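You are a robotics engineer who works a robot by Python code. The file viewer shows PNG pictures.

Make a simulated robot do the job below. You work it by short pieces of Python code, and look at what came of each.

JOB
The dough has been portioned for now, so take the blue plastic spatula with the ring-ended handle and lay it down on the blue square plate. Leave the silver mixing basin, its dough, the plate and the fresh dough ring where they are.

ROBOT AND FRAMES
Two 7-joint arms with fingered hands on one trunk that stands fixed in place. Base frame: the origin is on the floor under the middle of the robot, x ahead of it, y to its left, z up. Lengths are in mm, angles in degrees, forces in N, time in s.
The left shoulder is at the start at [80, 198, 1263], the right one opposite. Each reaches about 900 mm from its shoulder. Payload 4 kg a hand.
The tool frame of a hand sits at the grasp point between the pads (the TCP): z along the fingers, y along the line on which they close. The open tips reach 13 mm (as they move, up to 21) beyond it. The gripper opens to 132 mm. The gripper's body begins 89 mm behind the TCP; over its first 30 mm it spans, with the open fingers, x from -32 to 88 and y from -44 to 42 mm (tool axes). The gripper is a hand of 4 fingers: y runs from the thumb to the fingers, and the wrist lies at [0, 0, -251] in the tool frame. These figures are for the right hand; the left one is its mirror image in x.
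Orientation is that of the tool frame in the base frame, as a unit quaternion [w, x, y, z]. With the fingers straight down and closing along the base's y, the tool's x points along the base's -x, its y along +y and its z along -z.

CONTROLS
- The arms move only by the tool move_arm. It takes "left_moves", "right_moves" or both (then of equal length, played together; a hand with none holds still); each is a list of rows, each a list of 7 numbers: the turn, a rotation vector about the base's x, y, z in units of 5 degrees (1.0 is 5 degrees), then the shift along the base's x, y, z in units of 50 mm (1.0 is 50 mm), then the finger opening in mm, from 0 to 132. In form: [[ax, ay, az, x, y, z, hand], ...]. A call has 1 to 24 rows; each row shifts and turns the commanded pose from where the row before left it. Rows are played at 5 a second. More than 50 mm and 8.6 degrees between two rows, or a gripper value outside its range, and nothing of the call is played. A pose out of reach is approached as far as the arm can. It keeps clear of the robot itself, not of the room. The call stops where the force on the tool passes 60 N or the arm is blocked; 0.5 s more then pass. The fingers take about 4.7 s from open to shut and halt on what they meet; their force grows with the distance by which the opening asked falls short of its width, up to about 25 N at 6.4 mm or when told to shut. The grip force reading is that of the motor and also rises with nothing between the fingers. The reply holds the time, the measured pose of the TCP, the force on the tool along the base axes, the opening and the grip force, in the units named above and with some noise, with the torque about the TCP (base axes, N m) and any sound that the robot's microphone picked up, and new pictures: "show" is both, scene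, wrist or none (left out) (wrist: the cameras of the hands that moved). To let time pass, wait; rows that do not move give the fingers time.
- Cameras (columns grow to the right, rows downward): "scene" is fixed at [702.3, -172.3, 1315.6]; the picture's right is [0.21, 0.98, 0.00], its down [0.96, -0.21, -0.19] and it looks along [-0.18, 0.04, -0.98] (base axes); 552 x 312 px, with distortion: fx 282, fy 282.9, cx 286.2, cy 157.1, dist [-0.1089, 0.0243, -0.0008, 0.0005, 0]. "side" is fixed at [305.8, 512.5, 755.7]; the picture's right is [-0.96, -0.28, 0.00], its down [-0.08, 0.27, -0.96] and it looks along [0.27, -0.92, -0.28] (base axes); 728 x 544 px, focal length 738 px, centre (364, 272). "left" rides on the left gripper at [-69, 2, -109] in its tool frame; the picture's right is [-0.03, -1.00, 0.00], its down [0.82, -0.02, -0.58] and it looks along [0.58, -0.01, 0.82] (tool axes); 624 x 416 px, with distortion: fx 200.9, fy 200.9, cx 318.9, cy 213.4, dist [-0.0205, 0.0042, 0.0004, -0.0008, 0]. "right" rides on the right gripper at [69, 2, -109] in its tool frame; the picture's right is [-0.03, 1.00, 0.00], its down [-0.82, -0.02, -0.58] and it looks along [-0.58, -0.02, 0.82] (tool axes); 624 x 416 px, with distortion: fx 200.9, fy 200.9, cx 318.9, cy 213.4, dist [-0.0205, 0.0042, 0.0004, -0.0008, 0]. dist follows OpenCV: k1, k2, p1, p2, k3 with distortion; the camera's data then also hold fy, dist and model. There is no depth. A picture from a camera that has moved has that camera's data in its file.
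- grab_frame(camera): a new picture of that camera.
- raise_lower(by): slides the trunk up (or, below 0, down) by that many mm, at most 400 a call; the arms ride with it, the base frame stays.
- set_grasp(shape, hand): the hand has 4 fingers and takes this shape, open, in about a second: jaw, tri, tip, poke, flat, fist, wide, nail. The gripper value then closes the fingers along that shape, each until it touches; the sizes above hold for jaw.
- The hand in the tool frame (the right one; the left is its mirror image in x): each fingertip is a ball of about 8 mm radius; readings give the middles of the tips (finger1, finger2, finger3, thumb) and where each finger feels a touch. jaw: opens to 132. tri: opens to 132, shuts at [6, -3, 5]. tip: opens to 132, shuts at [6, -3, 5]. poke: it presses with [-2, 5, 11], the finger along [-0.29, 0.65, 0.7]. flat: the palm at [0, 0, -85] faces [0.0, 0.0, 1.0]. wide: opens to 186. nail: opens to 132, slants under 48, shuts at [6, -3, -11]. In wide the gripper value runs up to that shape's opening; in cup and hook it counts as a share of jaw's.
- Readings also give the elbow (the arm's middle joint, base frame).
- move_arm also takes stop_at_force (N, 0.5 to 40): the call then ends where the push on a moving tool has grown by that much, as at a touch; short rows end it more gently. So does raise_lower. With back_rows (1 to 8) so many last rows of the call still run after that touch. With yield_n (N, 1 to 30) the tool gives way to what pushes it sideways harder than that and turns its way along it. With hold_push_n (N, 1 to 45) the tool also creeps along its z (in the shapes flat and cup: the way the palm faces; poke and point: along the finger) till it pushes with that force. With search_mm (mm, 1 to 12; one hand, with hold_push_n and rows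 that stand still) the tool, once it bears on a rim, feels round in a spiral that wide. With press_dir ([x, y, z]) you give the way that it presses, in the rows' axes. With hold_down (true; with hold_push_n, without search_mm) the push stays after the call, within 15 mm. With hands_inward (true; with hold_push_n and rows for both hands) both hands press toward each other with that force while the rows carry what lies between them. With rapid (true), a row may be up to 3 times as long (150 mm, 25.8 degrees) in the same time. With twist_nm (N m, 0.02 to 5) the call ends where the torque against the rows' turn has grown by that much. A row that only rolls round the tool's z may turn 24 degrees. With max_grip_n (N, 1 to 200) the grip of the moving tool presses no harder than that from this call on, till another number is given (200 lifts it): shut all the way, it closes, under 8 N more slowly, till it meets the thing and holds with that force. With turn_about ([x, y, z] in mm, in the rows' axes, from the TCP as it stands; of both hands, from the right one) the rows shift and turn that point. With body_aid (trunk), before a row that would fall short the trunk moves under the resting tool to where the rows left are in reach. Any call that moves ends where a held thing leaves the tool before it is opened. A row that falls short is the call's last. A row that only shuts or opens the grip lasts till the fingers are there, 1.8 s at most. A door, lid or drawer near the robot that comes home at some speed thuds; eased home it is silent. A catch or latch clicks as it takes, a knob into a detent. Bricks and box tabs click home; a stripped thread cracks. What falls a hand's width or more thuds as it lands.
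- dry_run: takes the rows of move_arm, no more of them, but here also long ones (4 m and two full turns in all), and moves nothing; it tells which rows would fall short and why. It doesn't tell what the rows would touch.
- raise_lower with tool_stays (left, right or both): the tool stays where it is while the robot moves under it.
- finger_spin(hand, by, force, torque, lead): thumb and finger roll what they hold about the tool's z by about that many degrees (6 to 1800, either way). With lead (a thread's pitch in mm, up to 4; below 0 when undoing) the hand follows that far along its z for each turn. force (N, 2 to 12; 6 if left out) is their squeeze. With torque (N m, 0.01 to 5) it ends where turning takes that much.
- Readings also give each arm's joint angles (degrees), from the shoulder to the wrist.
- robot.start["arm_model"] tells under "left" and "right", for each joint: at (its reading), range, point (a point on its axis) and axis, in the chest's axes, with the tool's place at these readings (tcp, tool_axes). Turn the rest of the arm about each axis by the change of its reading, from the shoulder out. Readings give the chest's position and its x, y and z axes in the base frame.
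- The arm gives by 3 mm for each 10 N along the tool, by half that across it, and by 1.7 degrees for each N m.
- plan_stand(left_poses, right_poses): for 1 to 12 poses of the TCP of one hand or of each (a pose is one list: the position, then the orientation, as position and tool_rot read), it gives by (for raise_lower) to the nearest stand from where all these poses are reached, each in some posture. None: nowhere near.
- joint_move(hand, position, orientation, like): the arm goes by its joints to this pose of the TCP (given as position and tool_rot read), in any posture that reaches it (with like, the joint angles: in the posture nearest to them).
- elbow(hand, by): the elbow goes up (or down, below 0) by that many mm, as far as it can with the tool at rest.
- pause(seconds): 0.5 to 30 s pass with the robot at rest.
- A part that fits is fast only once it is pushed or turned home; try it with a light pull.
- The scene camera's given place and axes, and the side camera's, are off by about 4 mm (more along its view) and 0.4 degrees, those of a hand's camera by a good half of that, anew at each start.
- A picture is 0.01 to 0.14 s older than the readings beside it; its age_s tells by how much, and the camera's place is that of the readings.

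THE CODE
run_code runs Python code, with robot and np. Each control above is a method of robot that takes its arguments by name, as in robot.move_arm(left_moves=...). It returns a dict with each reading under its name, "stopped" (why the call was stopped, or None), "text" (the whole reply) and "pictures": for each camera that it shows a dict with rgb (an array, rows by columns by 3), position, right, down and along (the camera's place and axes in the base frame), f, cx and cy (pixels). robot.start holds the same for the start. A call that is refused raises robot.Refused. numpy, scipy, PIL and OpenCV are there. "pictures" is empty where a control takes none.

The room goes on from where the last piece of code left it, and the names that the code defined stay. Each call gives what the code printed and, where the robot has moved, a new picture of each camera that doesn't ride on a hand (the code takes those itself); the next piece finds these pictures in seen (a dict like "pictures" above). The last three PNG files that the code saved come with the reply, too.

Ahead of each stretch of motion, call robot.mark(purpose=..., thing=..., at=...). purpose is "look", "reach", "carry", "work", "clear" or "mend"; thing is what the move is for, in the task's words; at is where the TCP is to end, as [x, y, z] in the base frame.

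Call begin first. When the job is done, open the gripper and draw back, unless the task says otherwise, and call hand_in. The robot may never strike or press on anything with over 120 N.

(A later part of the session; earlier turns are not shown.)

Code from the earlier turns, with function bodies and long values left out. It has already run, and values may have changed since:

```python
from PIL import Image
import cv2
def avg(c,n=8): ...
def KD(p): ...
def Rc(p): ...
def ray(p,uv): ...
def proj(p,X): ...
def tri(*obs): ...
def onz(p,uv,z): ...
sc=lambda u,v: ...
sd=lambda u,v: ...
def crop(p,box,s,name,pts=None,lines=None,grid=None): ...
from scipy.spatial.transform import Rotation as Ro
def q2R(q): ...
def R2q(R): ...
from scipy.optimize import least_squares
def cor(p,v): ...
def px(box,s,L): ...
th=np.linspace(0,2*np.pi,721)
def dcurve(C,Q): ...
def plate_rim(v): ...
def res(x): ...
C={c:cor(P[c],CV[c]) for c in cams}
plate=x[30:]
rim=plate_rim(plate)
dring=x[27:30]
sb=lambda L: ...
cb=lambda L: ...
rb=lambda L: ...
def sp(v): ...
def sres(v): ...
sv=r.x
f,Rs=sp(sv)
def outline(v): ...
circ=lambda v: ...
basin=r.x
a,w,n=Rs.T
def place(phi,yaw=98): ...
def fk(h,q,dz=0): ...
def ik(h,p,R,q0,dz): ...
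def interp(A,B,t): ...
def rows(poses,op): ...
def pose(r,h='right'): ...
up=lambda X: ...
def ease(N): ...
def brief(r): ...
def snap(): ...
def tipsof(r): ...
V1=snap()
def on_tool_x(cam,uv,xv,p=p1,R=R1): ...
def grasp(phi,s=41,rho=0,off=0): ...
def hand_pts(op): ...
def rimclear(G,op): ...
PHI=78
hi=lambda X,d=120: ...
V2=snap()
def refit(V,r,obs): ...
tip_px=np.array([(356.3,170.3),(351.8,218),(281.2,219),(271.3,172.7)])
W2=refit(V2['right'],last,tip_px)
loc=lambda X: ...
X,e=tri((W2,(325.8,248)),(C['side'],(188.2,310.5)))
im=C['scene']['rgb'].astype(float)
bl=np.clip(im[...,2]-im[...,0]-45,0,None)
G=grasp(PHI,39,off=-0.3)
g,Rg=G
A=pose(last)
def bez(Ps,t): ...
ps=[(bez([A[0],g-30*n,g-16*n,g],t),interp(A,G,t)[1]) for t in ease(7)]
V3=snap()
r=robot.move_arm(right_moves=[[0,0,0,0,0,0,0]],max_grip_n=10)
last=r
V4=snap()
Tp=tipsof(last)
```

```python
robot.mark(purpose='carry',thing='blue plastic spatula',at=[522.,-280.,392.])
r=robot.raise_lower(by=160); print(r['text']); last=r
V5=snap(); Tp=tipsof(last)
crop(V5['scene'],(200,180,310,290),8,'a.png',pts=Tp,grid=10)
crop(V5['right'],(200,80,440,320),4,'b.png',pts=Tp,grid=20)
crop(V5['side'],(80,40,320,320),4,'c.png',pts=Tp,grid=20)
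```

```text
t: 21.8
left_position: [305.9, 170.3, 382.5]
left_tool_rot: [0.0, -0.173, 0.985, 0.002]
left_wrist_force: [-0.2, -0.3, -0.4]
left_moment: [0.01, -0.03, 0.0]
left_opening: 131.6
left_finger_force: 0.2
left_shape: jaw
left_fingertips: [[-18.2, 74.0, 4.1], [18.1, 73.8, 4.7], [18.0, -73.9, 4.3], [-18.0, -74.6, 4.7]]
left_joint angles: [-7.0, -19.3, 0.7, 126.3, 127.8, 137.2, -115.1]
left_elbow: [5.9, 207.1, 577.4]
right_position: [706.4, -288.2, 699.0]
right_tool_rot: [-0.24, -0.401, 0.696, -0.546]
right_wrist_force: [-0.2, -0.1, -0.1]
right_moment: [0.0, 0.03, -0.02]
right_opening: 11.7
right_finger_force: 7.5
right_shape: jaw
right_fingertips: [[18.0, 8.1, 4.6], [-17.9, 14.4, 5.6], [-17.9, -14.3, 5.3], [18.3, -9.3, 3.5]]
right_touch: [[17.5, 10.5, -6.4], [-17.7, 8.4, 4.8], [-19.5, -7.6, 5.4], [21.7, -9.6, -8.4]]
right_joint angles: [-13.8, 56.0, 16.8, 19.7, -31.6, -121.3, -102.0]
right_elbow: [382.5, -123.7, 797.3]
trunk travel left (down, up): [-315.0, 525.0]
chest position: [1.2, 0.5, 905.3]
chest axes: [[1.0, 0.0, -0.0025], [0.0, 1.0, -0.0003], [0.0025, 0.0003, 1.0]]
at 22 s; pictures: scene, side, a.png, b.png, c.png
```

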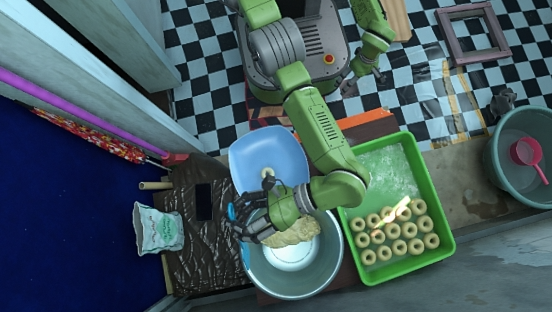

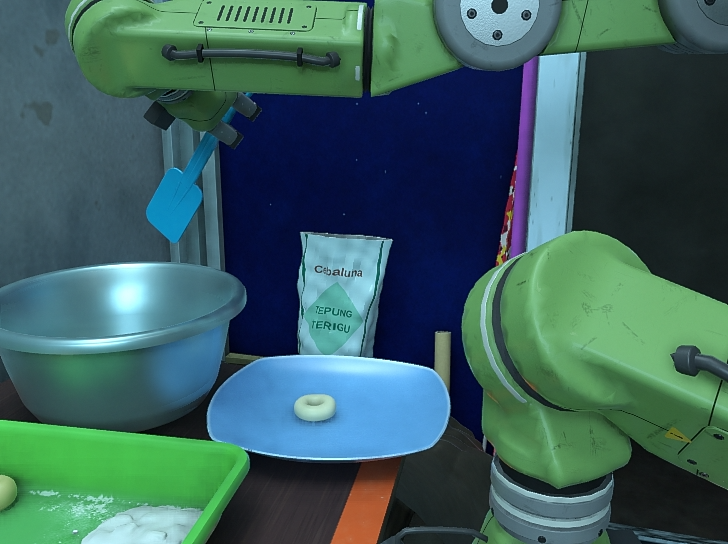

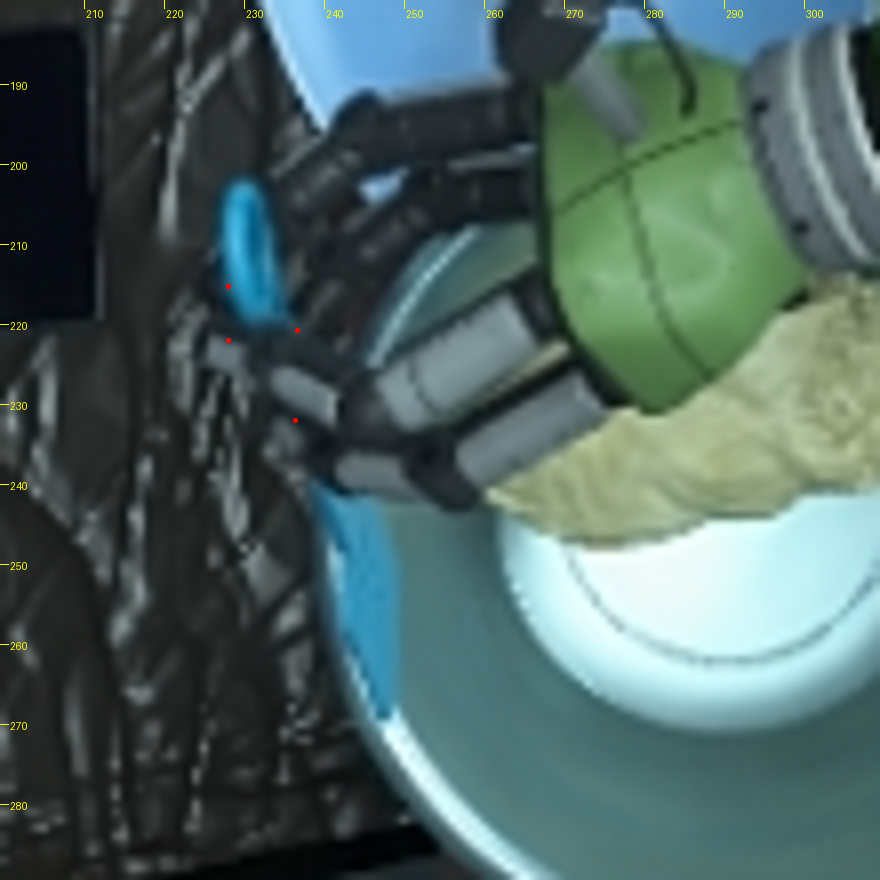

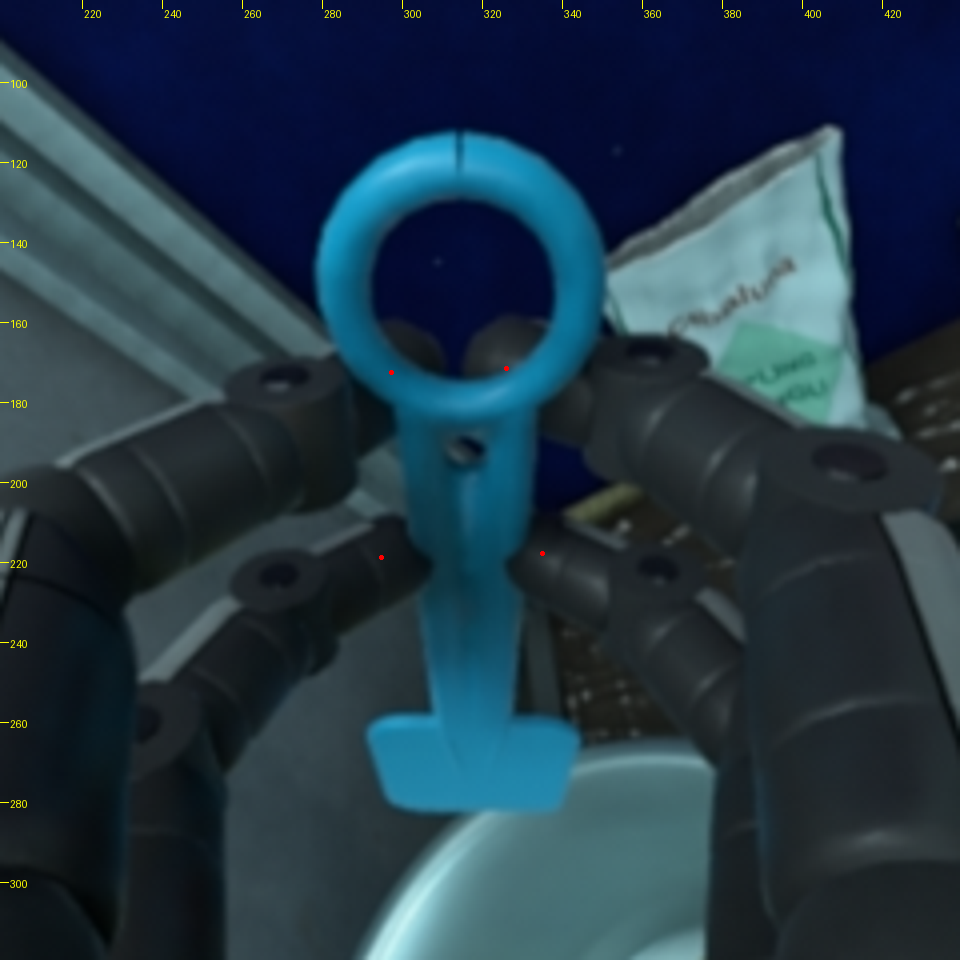

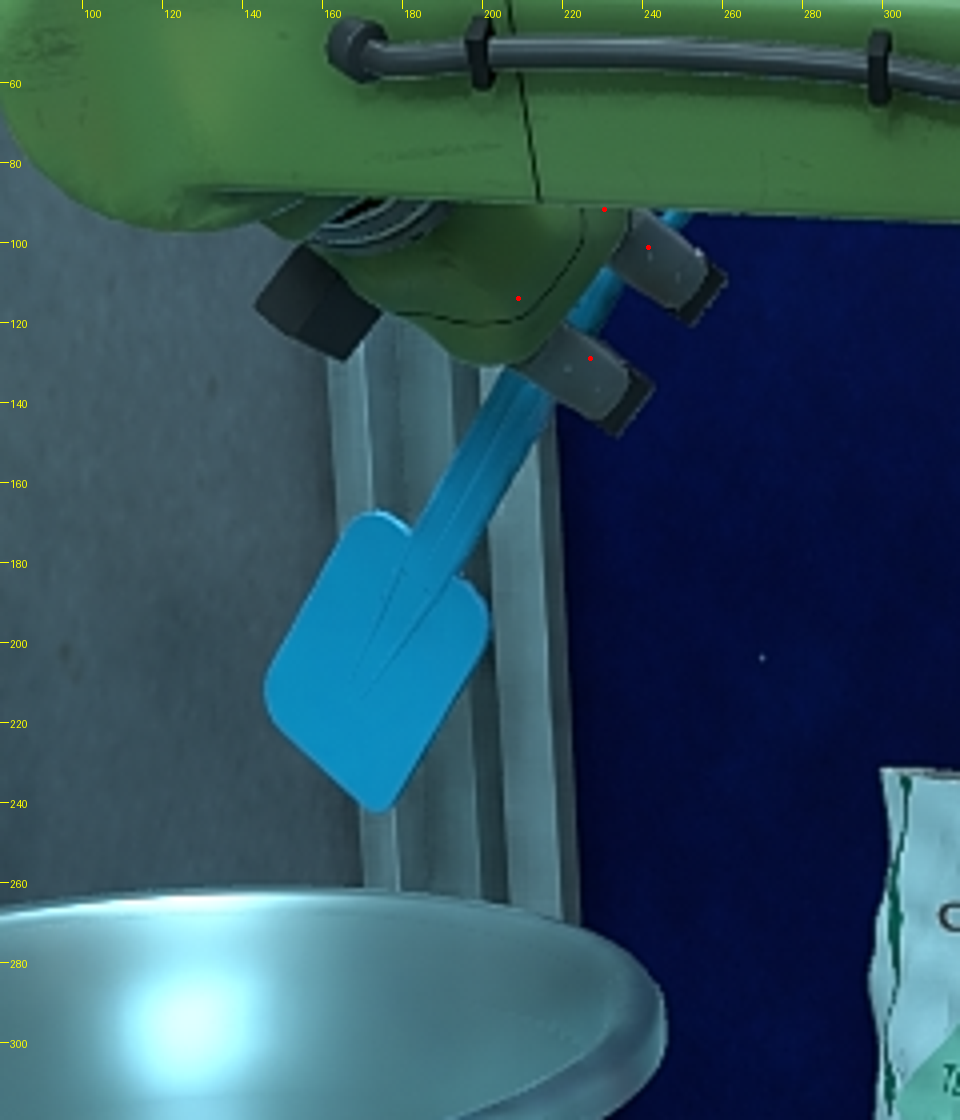

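```python
hb=lambda L:px((200,80),4,L)
def bp(cam,uv):
    o,d=ray(cam,uv); o=loc(o); d=Rs.T@d; return o-d*o[2]/d[2]
for q in hb([(458,427),(447,148),(452,351),(362,250),(536,250),(443,90),(312,240),(580,240),(400,764),(550,759),(450,884),(367,790),(589,780),(395,870)]): print(q,bp(V3['right'],q))
for q in px((260,100),6,[(407,396),(300,860),(490,856),(350,1054),(260,900),(540,885),(278,1030)]): print('W2',q,bp(W2,q))
```

```text
[314.  186.2] [30.2 -0.   0. ]
[311.2 116.5] [-12.5  -0.5   0. ]
[312.5 167.2] [16.   0.3  0. ]
[290. 142.] [ 0.2 11.3  0. ]
[333.5 142. ] [  0.7 -11.4   0. ]
[310.2 102. ] [-18.9  -0.3   0. ]
[277.5 139.5] [-1.3 17.5  0. ]
[344.5 139.5] [ -0.6 -17.    0. ]
[299.5 270.5] [143.   19.8   0. ]
[337.  269.2] [141.1 -19.3   0. ]
[312.  300.5] [231.3  11.   -0. ]
[291.2 277. ] [158.1  30.3   0. ]
[346.8 274.5] [153.4 -30.3   0. ]
[298.2 297. ] [217.9  28.5   0. ]
W2 [327.3 165.5] [29.5 -0.2  0. ]
W2 [309.5 242.8] [141.2  20.9   0. ]
W2 [341.2 242.2] [141.2 -18.4   0. ]
W2 [317.8 275.2] [230.1  12.8   0. ]
W2 [302.8 249.5] [156.   30.4   0. ]
W2 [349.5 247. ] [152.4 -29.7   0. ]
W2 [305.8 271.2] [216.   30.7   0. ]
at 22 s; pictures: none, as the robot has not moved
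```

```python
def rrect():
    pts=[]
    for (cx,cy,rad,a0) in [(231-13,30.3-13,13,0),(141.5+11,30.3-11,11,90),(141.5+11,-30.3+11,11,180),(231-5,-30.3+5,5,270)]:
        for t in np.radians(np.linspace(a0,a0+90,10)): pts.append((cx+rad*np.cos(t),cy+rad*np.sin(t),0))
    return np.array(pts+[pts[0]])
BL=rrect(); RING=np.c_[0.6+16.8*np.cos(th),14.3*np.sin(th),0*th]
HAN=np.array([(141,9.8,0),(18,10.3,0),(18,-10.3,0),(141,-9.8,0)])
def fitpose(o0,R0,obs):
    def e(v):
        R=Ro.from_rotvec(v[3:]).as_matrix()@R0; o=o0+v[:3]; F=lambda L:o+np.array(L,float)@R.T; out=[]
        for cam,kind,Q,s in obs:
            if kind=='blade': out+=list(dcurve(proj(cam,F(BL)),Q)/s)
            elif kind=='ring': out+=list(dcurve(proj(cam,F(RING)),Q)/s)
            elif kind=='axis': out+=list(dcurve(proj(cam,F(np.linspace((0,0,0),(200,0,0),9))),Q)/s)
            elif kind=='hole': out+=list((proj(cam,F([(30,0,0)]))-Q).ravel()/s)
        return np.array(out)
    r=least_squares(e,np.zeros(6),x_scale=[1,1,1,.01,.01,.01]); print(r.fun)
    return o0+r.x[:3],Ro.from_rotvec(r.x[3:]).as_matrix()@R0
sb5=lambda L:px((80,40),4,L); cb5=lambda L:px((200,180),8,L)
obs=[(V5['right'],'hole',hb([(465,450)]),.7),
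(V5['right'],'ring',hb([(460,165),(343,283),(581,283),(463,399)]),1),
(V5['right'],'blade',hb([(410,715),(540,717),(440,811),(530,811),(375,768),(572,775)]),1),
(V5['side'],'blade',sb5([(375,510),(320,575),(263,690),(320,765),(377,812),(440,720),(490,620),(400,519)]),1),
(V5['side'],'axis',sb5([(510,415),(460,512)]),1),
(V5['scene'],'blade',cb5([(398,600),(397,680),(345,640),(330,560)]),1)]
so,sR=fitpose(sv[:3]+[0,15,160],Ro.from_rotvec(w*np.radians(-17)).as_matrix()@Rs,obs)
p,R=pose(last); to,tR=R.T@(so-p),R.T@sR
print(so,to); print(np.round(sR.T,3).tolist()); print(np.round(tR.T,3).tolist()); print('phi',np.degrees(np.arccos(tR[2,0])))
print('tips in spatula frame',(np.array(last['right_fingertips'])-to)@tR)
def lines(o,R): return [o+L@R.T for L in (BL,RING,HAN)]
print('lowest',lines(so,sR)[0][:,2].min())
crop(V5['right'],(200,80,440,320),4,'b.png',lines=lines(so,sR))
crop(V5['side'],(80,40,320,320),3,'c.png',lines=lines(so,sR))
# plate, rectified, contrast stretched
xs=np.arange(400,710,.4); ys=np.arange(-360,-50,.4); XX,YY=np.meshgrid(xs,ys,indexing='ij')
uv=proj(C['scene'],np.c_[XX.ravel(),YY.ravel(),np.full(XX.size,378)]).reshape(*XX.shape,2).astype(np.float32)
im=cv2.remap(C['scene']['rgb'],uv[...,0],uv[...,1],cv2.INTER_CUBIC)[...,1].astype(float)
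Image.fromarray(cv2.applyColorMap(np.clip((im-130)*3,0,255).astype(np.uint8),cv2.COLORMAP_JET)).save('a.png')
```

```text
[ 0.1  0.6 -0.2  0.4  0.1 -1.4 -0.5 -0.8 -1.  -0.4 -0.4 -0.7  1.9 -0.1  0.2  1.   2.1  0.7  0.9  0.3  0.4 -0.6 -0.6 -0.9 -0.4 -1.5]
[ 682.7 -285.1  729.8] [ 36.2   2.2 -14.3]
[[0.578, -0.07, -0.813], [0.804, -0.121, 0.583], [-0.14, -0.99, -0.014]]
[[-0.932, -0.019, 0.362], [0.032, -0.999, 0.03], [0.361, 0.04, 0.932]]
phi 68.78374909672758
tips in spatula frame [[ 23.7  -5.9  11.3]
 [ 57.4 -13.4  -0.5]
 [ 57.8  15.3  -1.9]
 [ 23.4  11.4   9.7]]
lowest 526.4374147312885
at 22 s; pictures: b.png, c.png, a.png
```

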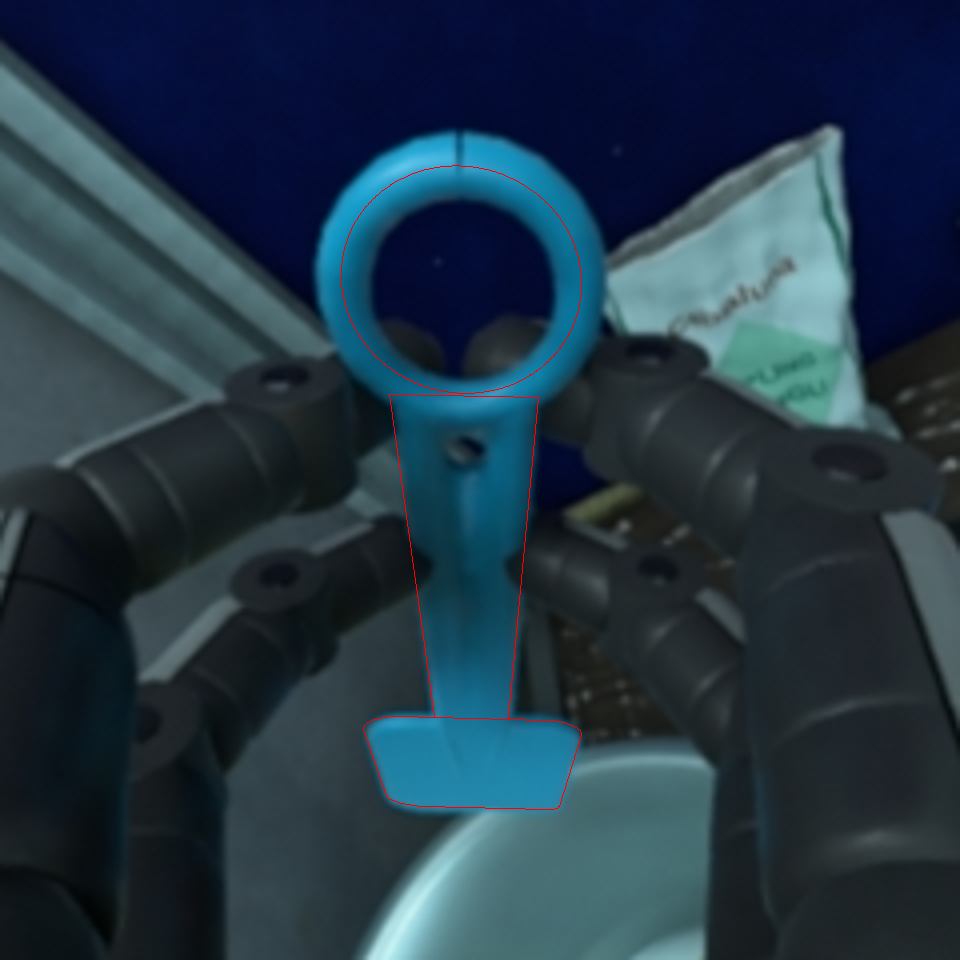

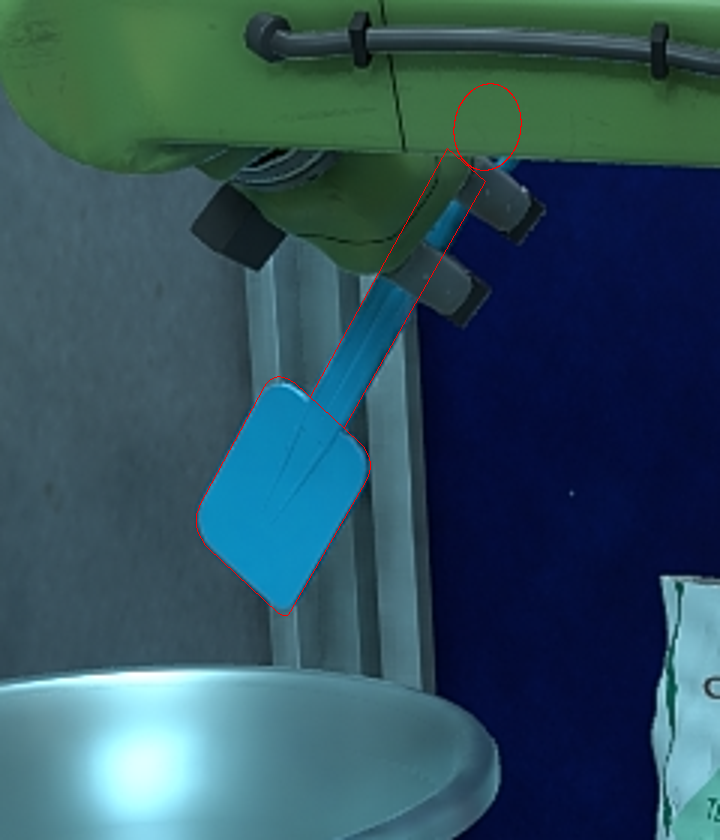

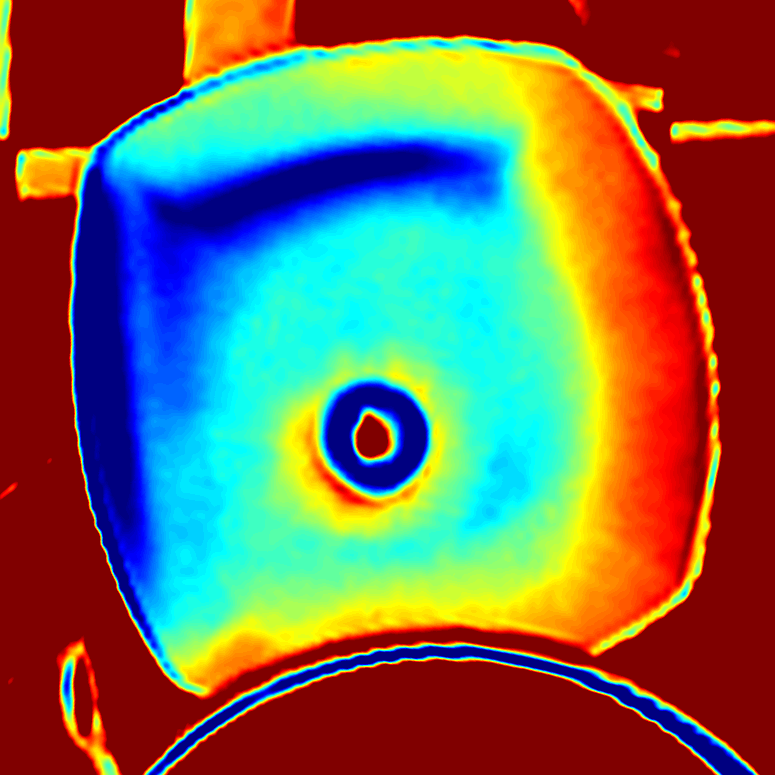

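```python
pc=plate[:2]; ra=np.unwrap(np.arctan2(rim[:,1]-pc[1],rim[:,0]-pc[0])); rr_=np.hypot(*(rim[:,:2]-pc).T)
def rho(X):
    d=X[...,:2]-pc; R_=np.interp(np.arctan2(d[...,1],d[...,0]),ra,rr_,period=2*np.pi); return np.hypot(d[...,0],d[...,1])/R_,R_
def pz(X,k=1.8):
    r_,_=rho(X); return np.where(r_>1.005,-1e3,363+26.5*np.clip((r_-.5)/.485,0,1)**k)
def frame(yaw,pitch=0,roll=0):
    # a along yaw, pitched down by pitch; n down
    return Ro.from_euler('ZYX',[yaw,pitch,roll+180],degrees=True).as_matrix()
from scipy.optimize import linprog
def dense(L,k=6): return np.vstack([np.linspace(p,q,k) for p,q in zip(L[:-1],L[1:])])
BLd=dense(BL); ALL=np.vstack([BLd,RING[::10],dense(HAN,20)]); TH=np.r_[np.full(len(BLd),1.2),np.full(len(ALL)-len(BLd),3)]
def rest(o2,yaw):
    R=frame(yaw); W=np.r_[o2,0]+ALL@R.T; h=pz(W)+TH
    r=linprog([1,135,0],A_ub=-np.c_[np.ones(len(ALL)),ALL[:,:2]],b_ub=-h,bounds=[(None,None)]*3)
    r_,R_=rho(W); m=(1-r_)*R_
    return dict(z=round(r.x[0],1),pitch=round(-np.degrees(r.x[1]),1),roll=round(np.degrees(r.x[2]),1),blade_in=round(m[:len(BLd)].min(),1),ring_in=round(m[len(BLd):].min()-3,1),dough=round(np.hypot(*(W[:,:2]-dring[:2]).T).min()-24,1))
cands={}
for yaw in (62,68,74,80,86,92,98):
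    u=np.array([np.cos(np.radians(yaw)),np.sin(np.radians(yaw))]); v=np.array([-u[1],u[0]])
    for off in (58,63):
        for back in np.arange(95,150,1.):
            o2=dring[:2]+off*v-back*u; d=rest(o2,yaw)
            if d['blade_in']>=8: cands[yaw,off]=o2; print(yaw,off,o2,{k:float(x) for k,x in d.items()}); break
```

```text
62 58 [ 462.4 -297. ] {'z': 391.7, 'pitch': 3.1, 'roll': -14.4, 'blade_in': 8.1, 'ring_in': -2.5, 'dough': 10.8}
62 63 [ 456.1 -298.2] {'z': 393.8, 'pitch': 3.7, 'roll': -15.5, 'blade_in': 8.0, 'ring_in': -8.8, 'dough': 13.3}
68 58 [ 472.3 -307.2] {'z': 392.3, 'pitch': 3.2, 'roll': -14.1, 'blade_in': 8.1, 'ring_in': -1.6, 'dough': 11.4}
68 63 [ 466.2 -309.1] {'z': 394.1, 'pitch': 3.9, 'roll': -15.2, 'blade_in': 8.7, 'ring_in': -6.9, 'dough': 13.7}
74 58 [ 483.5 -315.4] {'z': 394.5, 'pitch': 3.8, 'roll': -13.7, 'blade_in': 8.7, 'ring_in': -5.8, 'dough': 12.5}
74 63 [ 478.1 -315.9] {'z': 394.9, 'pitch': 3.9, 'roll': -14.7, 'blade_in': 8.2, 'ring_in': -7.4, 'dough': 15.6}
80 58 [ 495.5 -320.3] {'z': 395.1, 'pitch': 3.7, 'roll': -12.6, 'blade_in': 8.4, 'ring_in': -10.7, 'dough': 14.9}
80 63 [ 490.1 -322.4] {'z': 395.4, 'pitch': 3.9, 'roll': -13.1, 'blade_in': 8.8, 'ring_in': -13.0, 'dough': 17.2}
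86 58 [ 507.6 -324.9] {'z': 395.1, 'pitch': 3.5, 'roll': -11.0, 'blade_in': 8.4, 'ring_in': -15.4, 'dough': 16.9}
86 63 [ 502.4 -327.5] {'z': 395.5, 'pitch': 3.8, 'roll': -12.0, 'blade_in': 8.5, 'ring_in': -18.4, 'dough': 18.9}
92 58 [ 519.7 -328.2] {'z': 394.9, 'pitch': 3.3, 'roll': -10.3, 'blade_in': 8.2, 'ring_in': -17.8, 'dough': 18.9}
92 63 [ 514.8 -330.3] {'z': 395.4, 'pitch': 3.5, 'roll': -11.4, 'blade_in': 8.0, 'ring_in': -20.5, 'dough': 21.3}
98 58 [ 531.7 -329.2] {'z': 394.7, 'pitch': 3.2, 'roll': -9.3, 'blade_in': 8.7, 'ring_in': -17.6, 'dough': 21.8}
98 63 [ 526.9 -330.9] {'z': 394.9, 'pitch': 3.3, 'roll': -9.9, 'blade_in': 8.5, 'ring_in': -19.7, 'dough': 24.6}
at 22 s; pictures: none, as the robot has not moved
```

```python
YAW=79; u=np.array([np.cos(np.radians(YAW)),np.sin(np.radians(YAW))]); v=np.array([-u[1],u[0]])
o2=dring[:2]+60*v-122*u; print(o2,rest(o2,YAW))
def tool_from(o,R_):
    R=R_@tR.T; return o-R@to,R
def spat(X): return X[0]+X[1]@to,X[1]@tR
FIN=tool_from(np.r_[o2,396.5],frame(YAW,3.5,-9))
print(FIN, rho(lines(*spat(FIN))[0])[0].max())
Bw=lines(*spat(FIN))[0]; print('blade gap',(Bw[:,2]-pz(Bw)).round(0))
Tw=FIN[0]+np.array(last['right_fingertips'])@FIN[1].T; print(Tw,Tw[:,2]-8-pz(Tw))
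A=pose(last)
PRE=tool_from(np.r_[o2,396.5+25],frame(YAW,6,-9))
print('turn',np.degrees(Ro.from_matrix(PRE[1]@A[1].T).magnitude()))
def carry(t):
    return bez([A[0],A[0]+[-110,0,-10],PRE[0]+[15,0,130],PRE[0]],t),interp(A,PRE,t)[1]
q=np.array(last['right_joint angles']); dz=last['chest position'][2]-1263
ps=[carry(t) for t in np.linspace(0,1,17)]
for i,X in enumerate(ps):
    q,e=ik('right',*X,q,dz); o,R_=spat(X); W=o+ALL@R_.T
    rb_=np.hypot(W[:,0]-basin[0],W[:,1]-basin[1]); cl=np.hypot(np.clip(rb_-150,0,None),np.clip(W[:,2]-496,0,None)).min()
    print(i,X[0],q,round(e,1),'tip',o+231*R_[:,0],'pitch',round(np.degrees(np.arcsin(-R_[2,0]))),'nz',round(R_[2,2],2),'cl',round(cl),'elbow',fk('right',q,dz)[2][3])
print(robot.dry_run(right_moves=rows(ps,0))['text'])
```

```text
[ 491.5 -319.5] {'z': np.float64(395.1), 'pitch': np.float64(3.7), 'roll': np.float64(-13.2), 'blade_in': np.float64(7.9), 'ring_in': np.float64(-9.8), 'dough': np.float64(15.9)}
(array([ 500.3, -281.6,  394.2]), array([[-0.1, -1. ,  0.2],
       [-1. ,  0.2,  0.3],
       [-0.3, -0.2, -0.9]])) 0.9335158746516216
blade gap [10. 11. 12. 13. 14. 15. 17. 18. 19. 20. 29. 29. 29. 29. 29. 29. 29. 28. 28. 28. 22. 22. 21. 21. 21. 20. 20. 20. 20. 19. -5. -5. -6. -6. -6. -7. -7. -6. -6.
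 -6. 10.]
[[ 491.8 -296.2  383. ]
 [ 489.4 -260.8  391.4]
 [ 517.1 -265.4  397.3]
 [ 508.4 -299.5  387.3]] [ 3.7 19.1 26.3  7.5]
turn 85.86715464990613
0 [ 706.4 -288.2  699. ] [ -13.9   58.1   14.6   18.6  -31.8 -120.8 -101.3] 0.0 tip [ 816.3 -301.3  542.1] pitch 54 nz -0.01 cl 30 elbow [ 383.4 -122.3  801.1]
1 [ 686.1 -288.1  695.6] [ -13.7   43.    28.1   30.7  -26.5 -123.6 -109.6] 0.0 tip [ 794.7 -283.9  537.3] pitch 55 nz -0.1 cl 26 elbow [ 355.7 -129.8  762.1]
2 [ 666.6 -287.9  689.4] [ -13.4   33.5   35.9   39.1  -20.7 -126.  -114.2] 0.0 tip [ 773.1 -266.3  531.1] pitch 55 nz -0.18 cl 21 elbow [ 334.4 -136.7  740.2]
3 [ 647.8 -287.6  680.4] [ -12.8   26.    41.8   45.8  -14.4 -128.5 -116.9] 0.0 tip [ 751.8 -248.8  523.7] pitch 54 nz -0.27 cl 14 elbow [ 315.4 -143.9  724.1]
4 [ 629.9 -287.2  669.1] [ -11.9   19.3   46.6   51.5   -7.8 -131.  -118.4] 0.0 tip [ 730.8 -231.5  515.5] pitch 53 nz -0.35 cl 6 elbow [ 297.7 -151.5  711.3]
5 [ 612.9 -286.7  655.5] [ -10.6   13.3   50.6   56.4   -1.1 -133.1 -119.2] 0.0 tip [ 710.2 -214.5  506.5] pitch 51 nz -0.43 cl 0 elbow [ 280.5 -159.6  700.3]
6 [ 596.8 -286.2  639.8] [  -9.1    7.5   54.    60.6    5.6 -134.6 -119.7] 0.0 tip [ 690.  -198.1  496.9] pitch 48 nz -0.51 cl 0 elbow [ 263.4 -168.   690.6]
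7 [ 581.7 -285.6  622.3] [  -7.2    2.2   56.8   64.3   12.  -135.2 -120.3] 0.0 tip [ 670.4 -182.4  486.8] pitch 45 nz -0.58 cl 0 elbow [ 246.3 -176.4  681.8]
8 [ 567.7 -285.   603.2] [  -4.9   -2.8   58.7   67.6   18.1 -135.  -121.3] 0.0 tip [ 651.4 -167.5  476.5] pitch 41 nz -0.65 cl 0 elbow [ 229.4 -184.6  673.5]
9 [ 554.8 -284.4  582.7] [  -2.2   -7.2   59.8   70.5   23.8 -133.8 -123. ] 0.0 tip [ 633.2 -153.6  466. ] pitch 37 nz -0.71 cl 0 elbow [ 213.1 -192.3  665.5]
10 [ 543.1 -283.8  561.1] [   0.8  -10.9   60.    72.9   29.  -131.8 -125.4] 0.0 tip [ 615.8 -140.8  455.5] pitch 33 nz -0.77 cl 18 elbow [ 197.7 -199.1  657.8]
11 [ 532.6 -283.2  538.4] [   4.   -13.7   59.4   74.7   33.9 -129.3 -128.6] 0.0 tip [ 599.4 -129.3  445.1] pitch 29 nz -0.82 cl 35 elbow [ 183.9 -204.9  650.5]
12 [ 523.4 -282.8  514.9] [   7.5  -15.7   58.    75.6   38.6 -126.5 -132.5] 0.0 tip [ 584.  -119.1  434.8] pitch 25 nz -0.87 cl 52 elbow [ 172.3 -209.7  643.8]
13 [ 515.5 -282.3  490.9] [  11.   -16.7   56.1   75.5   43.1 -123.7 -136.9] 0.0 tip [ 569.8 -110.4  424.8] pitch 20 nz -0.91 cl 67 elbow [ 163.5 -214.   637.6]
14 [ 509.  -282.   466.5] [  14.5  -16.6   53.7   74.3   47.5 -121.  -141.8] 0.0 tip [ 556.9 -103.3  415.2] pitch 15 nz -0.94 cl 80 elbow [ 158.1 -218.1  632.1]
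15 [ 503.9 -281.8  442. ] [  17.9  -15.5   50.8   71.9   51.9 -118.6 -146.9] 0.0 tip [545.4 -97.8 406. ] pitch 11 nz -0.97 cl 92 elbow [ 156.6 -222.7  627.4]
16 [ 500.3 -281.8  417.5] [  21.1  -13.2   47.5   68.5   56.  -116.7 -152.2] 0.0 tip [535.3 -94.  397.4] pitch 6 nz -0.98 cl 101 elbow [ 159.2 -228.5  623.5]
every row is in reach
right fingertips at the last pose, as now bent (base frame): [[491.0, -298.0, 408.0], [489.0, -262.0, 416.0], [516.0, -266.0, 421.0], [508.0, -301.0, 413.0]]
at 22 s; pictures: scene, side
```

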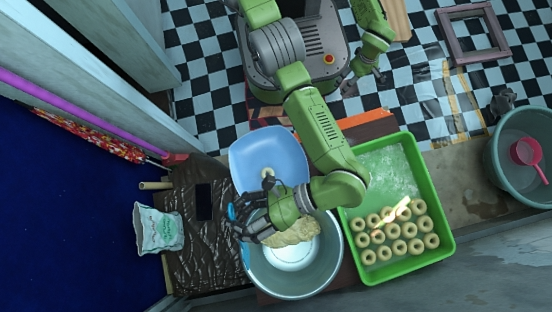

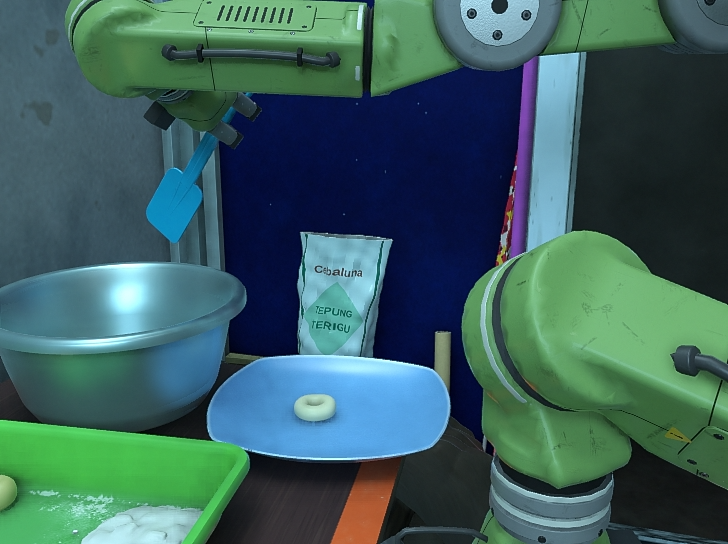

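```python
FIN=tool_from(np.r_[o2,396.5],frame(YAW,3.5,9))
Bw=lines(*spat(FIN))[0]; print('blade gap',(Bw[:,2]-pz(Bw)).round(0))
Tw=FIN[0]+np.array(last['right_fingertips'])@FIN[1].T; print(Tw,Tw[:,2]-8-pz(Tw))
PRE=tool_from(np.r_[o2,396.5+25],frame(YAW,6,7))
MID=(np.array([520,-284,585.]),interp(A,PRE,.66)[1])
def carry1(t):
    return bez([A[0],A[0]+[-120,0,12],MID[0]+[5,0,115],MID[0]],t),interp(A,MID,t)[1]
def show(ps):
    q=np.array(last['right_joint angles']); dz=last['chest position'][2]-1263
    for i,X in enumerate(ps):
        q,e=ik('right',*X,q,dz); o,R_=spat(X); W=o+ALL@R_.T
        piv=o+57.5*R_[:,0]; ang=np.arctan2(-R_[2,2],-R_[2,0]); W2_=piv+(W-piv)@Ro.from_rotvec(-ang*R_[:,1]).as_matrix().T
        cl=lambda W:round(np.hypot(np.clip(np.hypot(W[:,0]-basin[0],W[:,1]-basin[1])-150,0,None),np.clip(W[:,2]-496,0,None)).min())
        print(i,X[0],q,round(e,1),'tip',o+231*R_[:,0],'pitch',round(np.degrees(np.arcsin(-R_[2,0]))),'nz',round(R_[2,2],2),'cl',cl(W),cl(W2_),round(W2_[:,2].min()))
ps1=[carry1(t) for t in ease(16)]
ps2=[interp(MID,PRE,t) for t in ease(10)]
show(ps1+ps2[1:])
print(robot.dry_run(right_moves=rows(ps1+ps2[2::2]+[FIN],0))['text'])
```

```text
blade gap [ 5.  5.  5.  6.  6.  7.  8.  9. 10. 11. 19. 20. 20. 20. 20. 21. 21. 21. 22. 22. 28. 28. 28. 29. 29. 29. 29. 29. 29. 29.  4.  4.  3.  3.  2.  2.  2.  2.  2.
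  2.  5.]
[[ 488.4 -295.5  384.9]
 [ 489.6 -260.6  395.6]
 [ 517.6 -265.8  392.5]
 [ 505.4 -299.2  383.8]] [ 5.4 23.3 21.5  4.1]
0 [ 706.4 -288.2  699. ] [ -13.9   58.1   14.6   18.6  -31.8 -120.8 -101.3] 0.0 tip [ 816.3 -301.3  542.1] pitch 54 nz -0.01 cl 30 30 526
1 [ 698.3 -288.2  699.8] [ -13.9   52.    20.7   22.5  -30.1 -122.4 -104.2] 0.0 tip [ 807.5 -297.2  542.1] pitch 55 nz -0.04 cl 31 30 526
2 [ 685.5 -288.2  700.9] [ -13.9   44.9   27.4   27.9  -27.4 -124.6 -107.7] 0.0 tip [ 793.4 -290.5  542. ] pitch 55 nz -0.07 cl 31 30 526
3 [ 668.9 -288.1  702. ] [ -13.9   37.9   33.9   33.8  -23.5 -127.6 -110.9] 0.0 tip [ 775.  -281.2  542.1] pitch 56 nz -0.12 cl 31 30 526
4 [ 649.6 -287.9  702.7] [ -13.7   31.2   39.9   39.7  -18.4 -131.3 -113.3] 0.0 tip [ 753.2 -269.7  542.1] pitch 56 nz -0.18 cl 32 29 525
5 [ 628.8 -287.6  702.5] [ -13.3   25.1   45.6   45.1  -12.  -135.9 -114.6] 0.0 tip [ 729.4 -256.2  541.9] pitch 56 nz -0.25 cl 33 28 523
6 [ 607.8 -287.2  700.6] [ -12.7   19.5   51.1   49.7   -4.3 -141.3 -114.4] 0.0 tip [ 704.8 -241.2  541.4] pitch 56 nz -0.32 cl 33 35 519
7 [ 587.9 -286.7  696.5] [ -11.7   14.1   56.9   52.7    4.6 -147.  -112.5] 0.0 tip [ 680.9 -225.4  540. ] pitch 54 nz -0.4 cl 33 42 513
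8 [ 570.1 -286.1  689.6] [ -10.2    8.7   63.2   53.9   14.  -152.1 -109.7] 0.0 tip [ 658.6 -209.5  537.4] pitch 52 nz -0.48 cl 37 48 504
9 [ 554.9 -285.5  679.7] [  -8.4    3.5   69.5   53.5   22.8 -155.6 -106.9] 0.0 tip [ 638.9 -194.   533.3] pitch 50 nz -0.55 cl 41 56 493
10 [ 542.9 -285.   667. ] [  -6.4   -1.2   74.7   52.8   30.1 -157.1 -105.3] 0.0 tip [ 622.2 -179.7  527.4] pitch 47 nz -0.62 cl 40 67 480
11 [ 533.8 -284.6  651.9] [  -4.2   -4.8   77.9   52.5   35.9 -157.1 -105.1] 0.0 tip [ 608.8 -167.1  519.9] pitch 43 nz -0.68 cl 40 78 465
12 [ 527.6 -284.3  635.6] [  -2.    -7.3   79.1   52.7   40.2 -156.1 -105.9] 0.0 tip [ 598.6 -156.4  511.2] pitch 40 nz -0.73 cl 41 87 448
13 [ 523.7 -284.1  619.3] [  -0.    -8.9   79.    53.2   43.4 -154.6 -107.3] 0.0 tip [ 591.2 -147.8  502.2] pitch 38 nz -0.77 cl 43 94 433
14 [ 521.5 -284.   604.5] [   1.6   -9.6   78.1   53.7   45.5 -153.  -108.9] 0.0 tip [ 586.2 -141.2  493.6] pitch 35 nz -0.8 cl 46 99 418
15 [ 520.4 -284.   592.7] [   2.9   -9.9   77.    54.1   46.9 -151.5 -110.3] 0.0 tip [ 583.1 -136.7  486.6] pitch 34 nz -0.82 cl 49 102 407
16 [ 520. -284.  585.] [   3.6  -10.    76.1   54.3   47.6 -150.5 -111.3] 0.0 tip [ 581.4 -134.   482. ] pitch 32 nz -0.83 cl 51 103 400
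17 [ 519.1 -283.9  577.7] [   4.4  -10.1   75.4   54.5   48.4 -149.6 -112.2] 0.0 tip [ 579.3 -131.3  477.8] pitch 31 nz -0.85 cl 53 106 393
18 [ 517.6 -283.7  564.6] [   5.7  -10.3   74.    54.7   49.8 -148.  -113.9] 0.0 tip [ 575.5 -126.8  470.3] pitch 29 nz -0.87 cl 57 109 380
19 [ 515.5 -283.5  546.5] [   7.6  -10.3   71.9   54.8   51.6 -145.8 -116.5] 0.0 tip [ 570.4 -120.8  460.4] pitch 27 nz -0.89 cl 63 115 363
20 [ 512.9 -283.2  524.7] [   9.7   -9.9   69.1   54.6   53.7 -143.1 -119.7] 0.0 tip [ 564.2 -114.4  448.9] pitch 23 nz -0.92 cl 70 121 343
21 [ 510.1 -282.9  501. ] [  12.1   -9.    65.8   53.8   55.8 -140.3 -123.4] 0.0 tip [ 557.6 -108.3  436.8] pitch 20 nz -0.94 cl 78 128 321
22 [ 507.4 -282.6  477.4] [  14.3   -7.5   62.2   52.6   57.8 -137.5 -127.4] 0.0 tip [ 551.2 -103.   425.3] pitch 16 nz -0.96 cl 85 133 299
23 [ 504.8 -282.3  455.6] [  16.3   -5.7   58.6   50.9   59.5 -135.  -131.2] 0.0 tip [545.3 -99.  415. ] pitch 12 nz -0.97 cl 91 138 278
24 [ 502.7 -282.1  437.5] [  17.9   -3.8   55.3   49.2   60.8 -132.9 -134.5] 0.0 tip [540.6 -96.4 406.6] pitch 9 nz -0.98 cl 96 142 260
25 [ 501.1 -281.9  424.4] [  19.    -2.1   52.7   47.8   61.7 -131.4 -137.1] 0.0 tip [537.2 -94.8 400.6] pitch 7 nz -0.99 cl 100 144 248
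26 [ 500.3 -281.8  417.1] [  19.6   -1.1   51.2   46.9   62.2 -130.6 -138.5] 0.0 tip [535.3 -94.  397.4] pitch 6 nz -0.99 cl 101 144 241
every row is in reach
right fingertips at the last pose, as now bent (base frame): [[488.0, -296.0, 386.0], [490.0, -262.0, 397.0], [517.0, -267.0, 394.0], [506.0, -300.0, 385.0]]
at 22 s; pictures: scene, side
```

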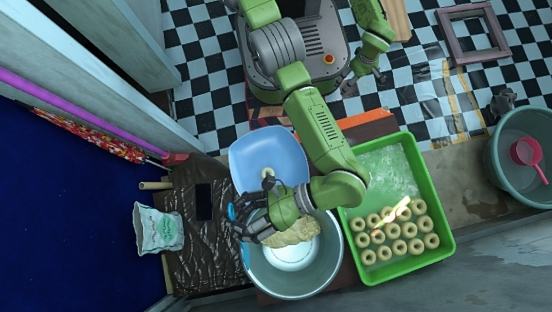

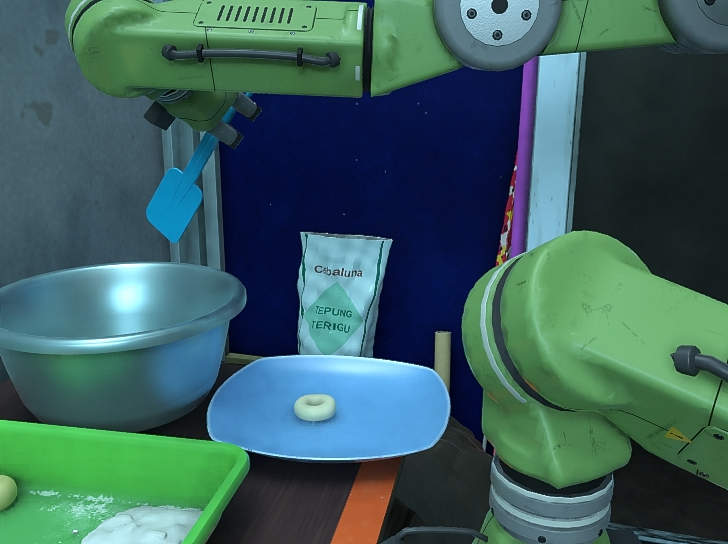

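```python
robot.mark(purpose='carry',thing='blue plastic spatula',at=[float(x) for x in FIN[0]])
r=robot.move_arm(right_moves=rows(ps1,0)); brief(r); print(r.get('right_touch')); last=r
V6=snap(); Tp=tipsof(last); L=lines(*spat(pose(last)))
crop(V6['scene'],(200,95,330,225),7,'a.png',lines=L,grid=10)
crop(V6['right'],(200,80,440,320),4,'b.png',lines=L,grid=20)
crop(V6['side'],(190,160,470,480),3,'c.png',lines=L,grid=20)
```

```text
stopped: stopped in row 16 (right hand): the held thing left the tool; the commanded pose is now the measured one
  t 25.8
  right_position [520.4, -284.5, 585.4]
  right_tool_rot [-0.034, -0.59, 0.798, -0.12]
  right_wrist_force [-0.2, -0.6, -0.4]
  right_moment [-0.04, 0.0, 0.0]
  right_opening 11.7
  right_finger_force 7.6
  right_fingertips [[18.0, 4.9, 2.3], [-17.9, 14.4, 5.6], [-17.9, -14.3, 5.3], [19.1, -8.7, 3.0]]
  right_joint angles [4.0, -13.1, 81.8, 49.4, 43.8, -145.0, -114.9]
  left_position [306.7, 170.3, 383.9]
  chest position [0.2, 0.8, 909.1]
[None, [-18.1, 9.9, 5.3], [-19.1, -7.9, 4.9], None]
at 26 s; pictures: scene, side, a.png, b.png, c.png
```

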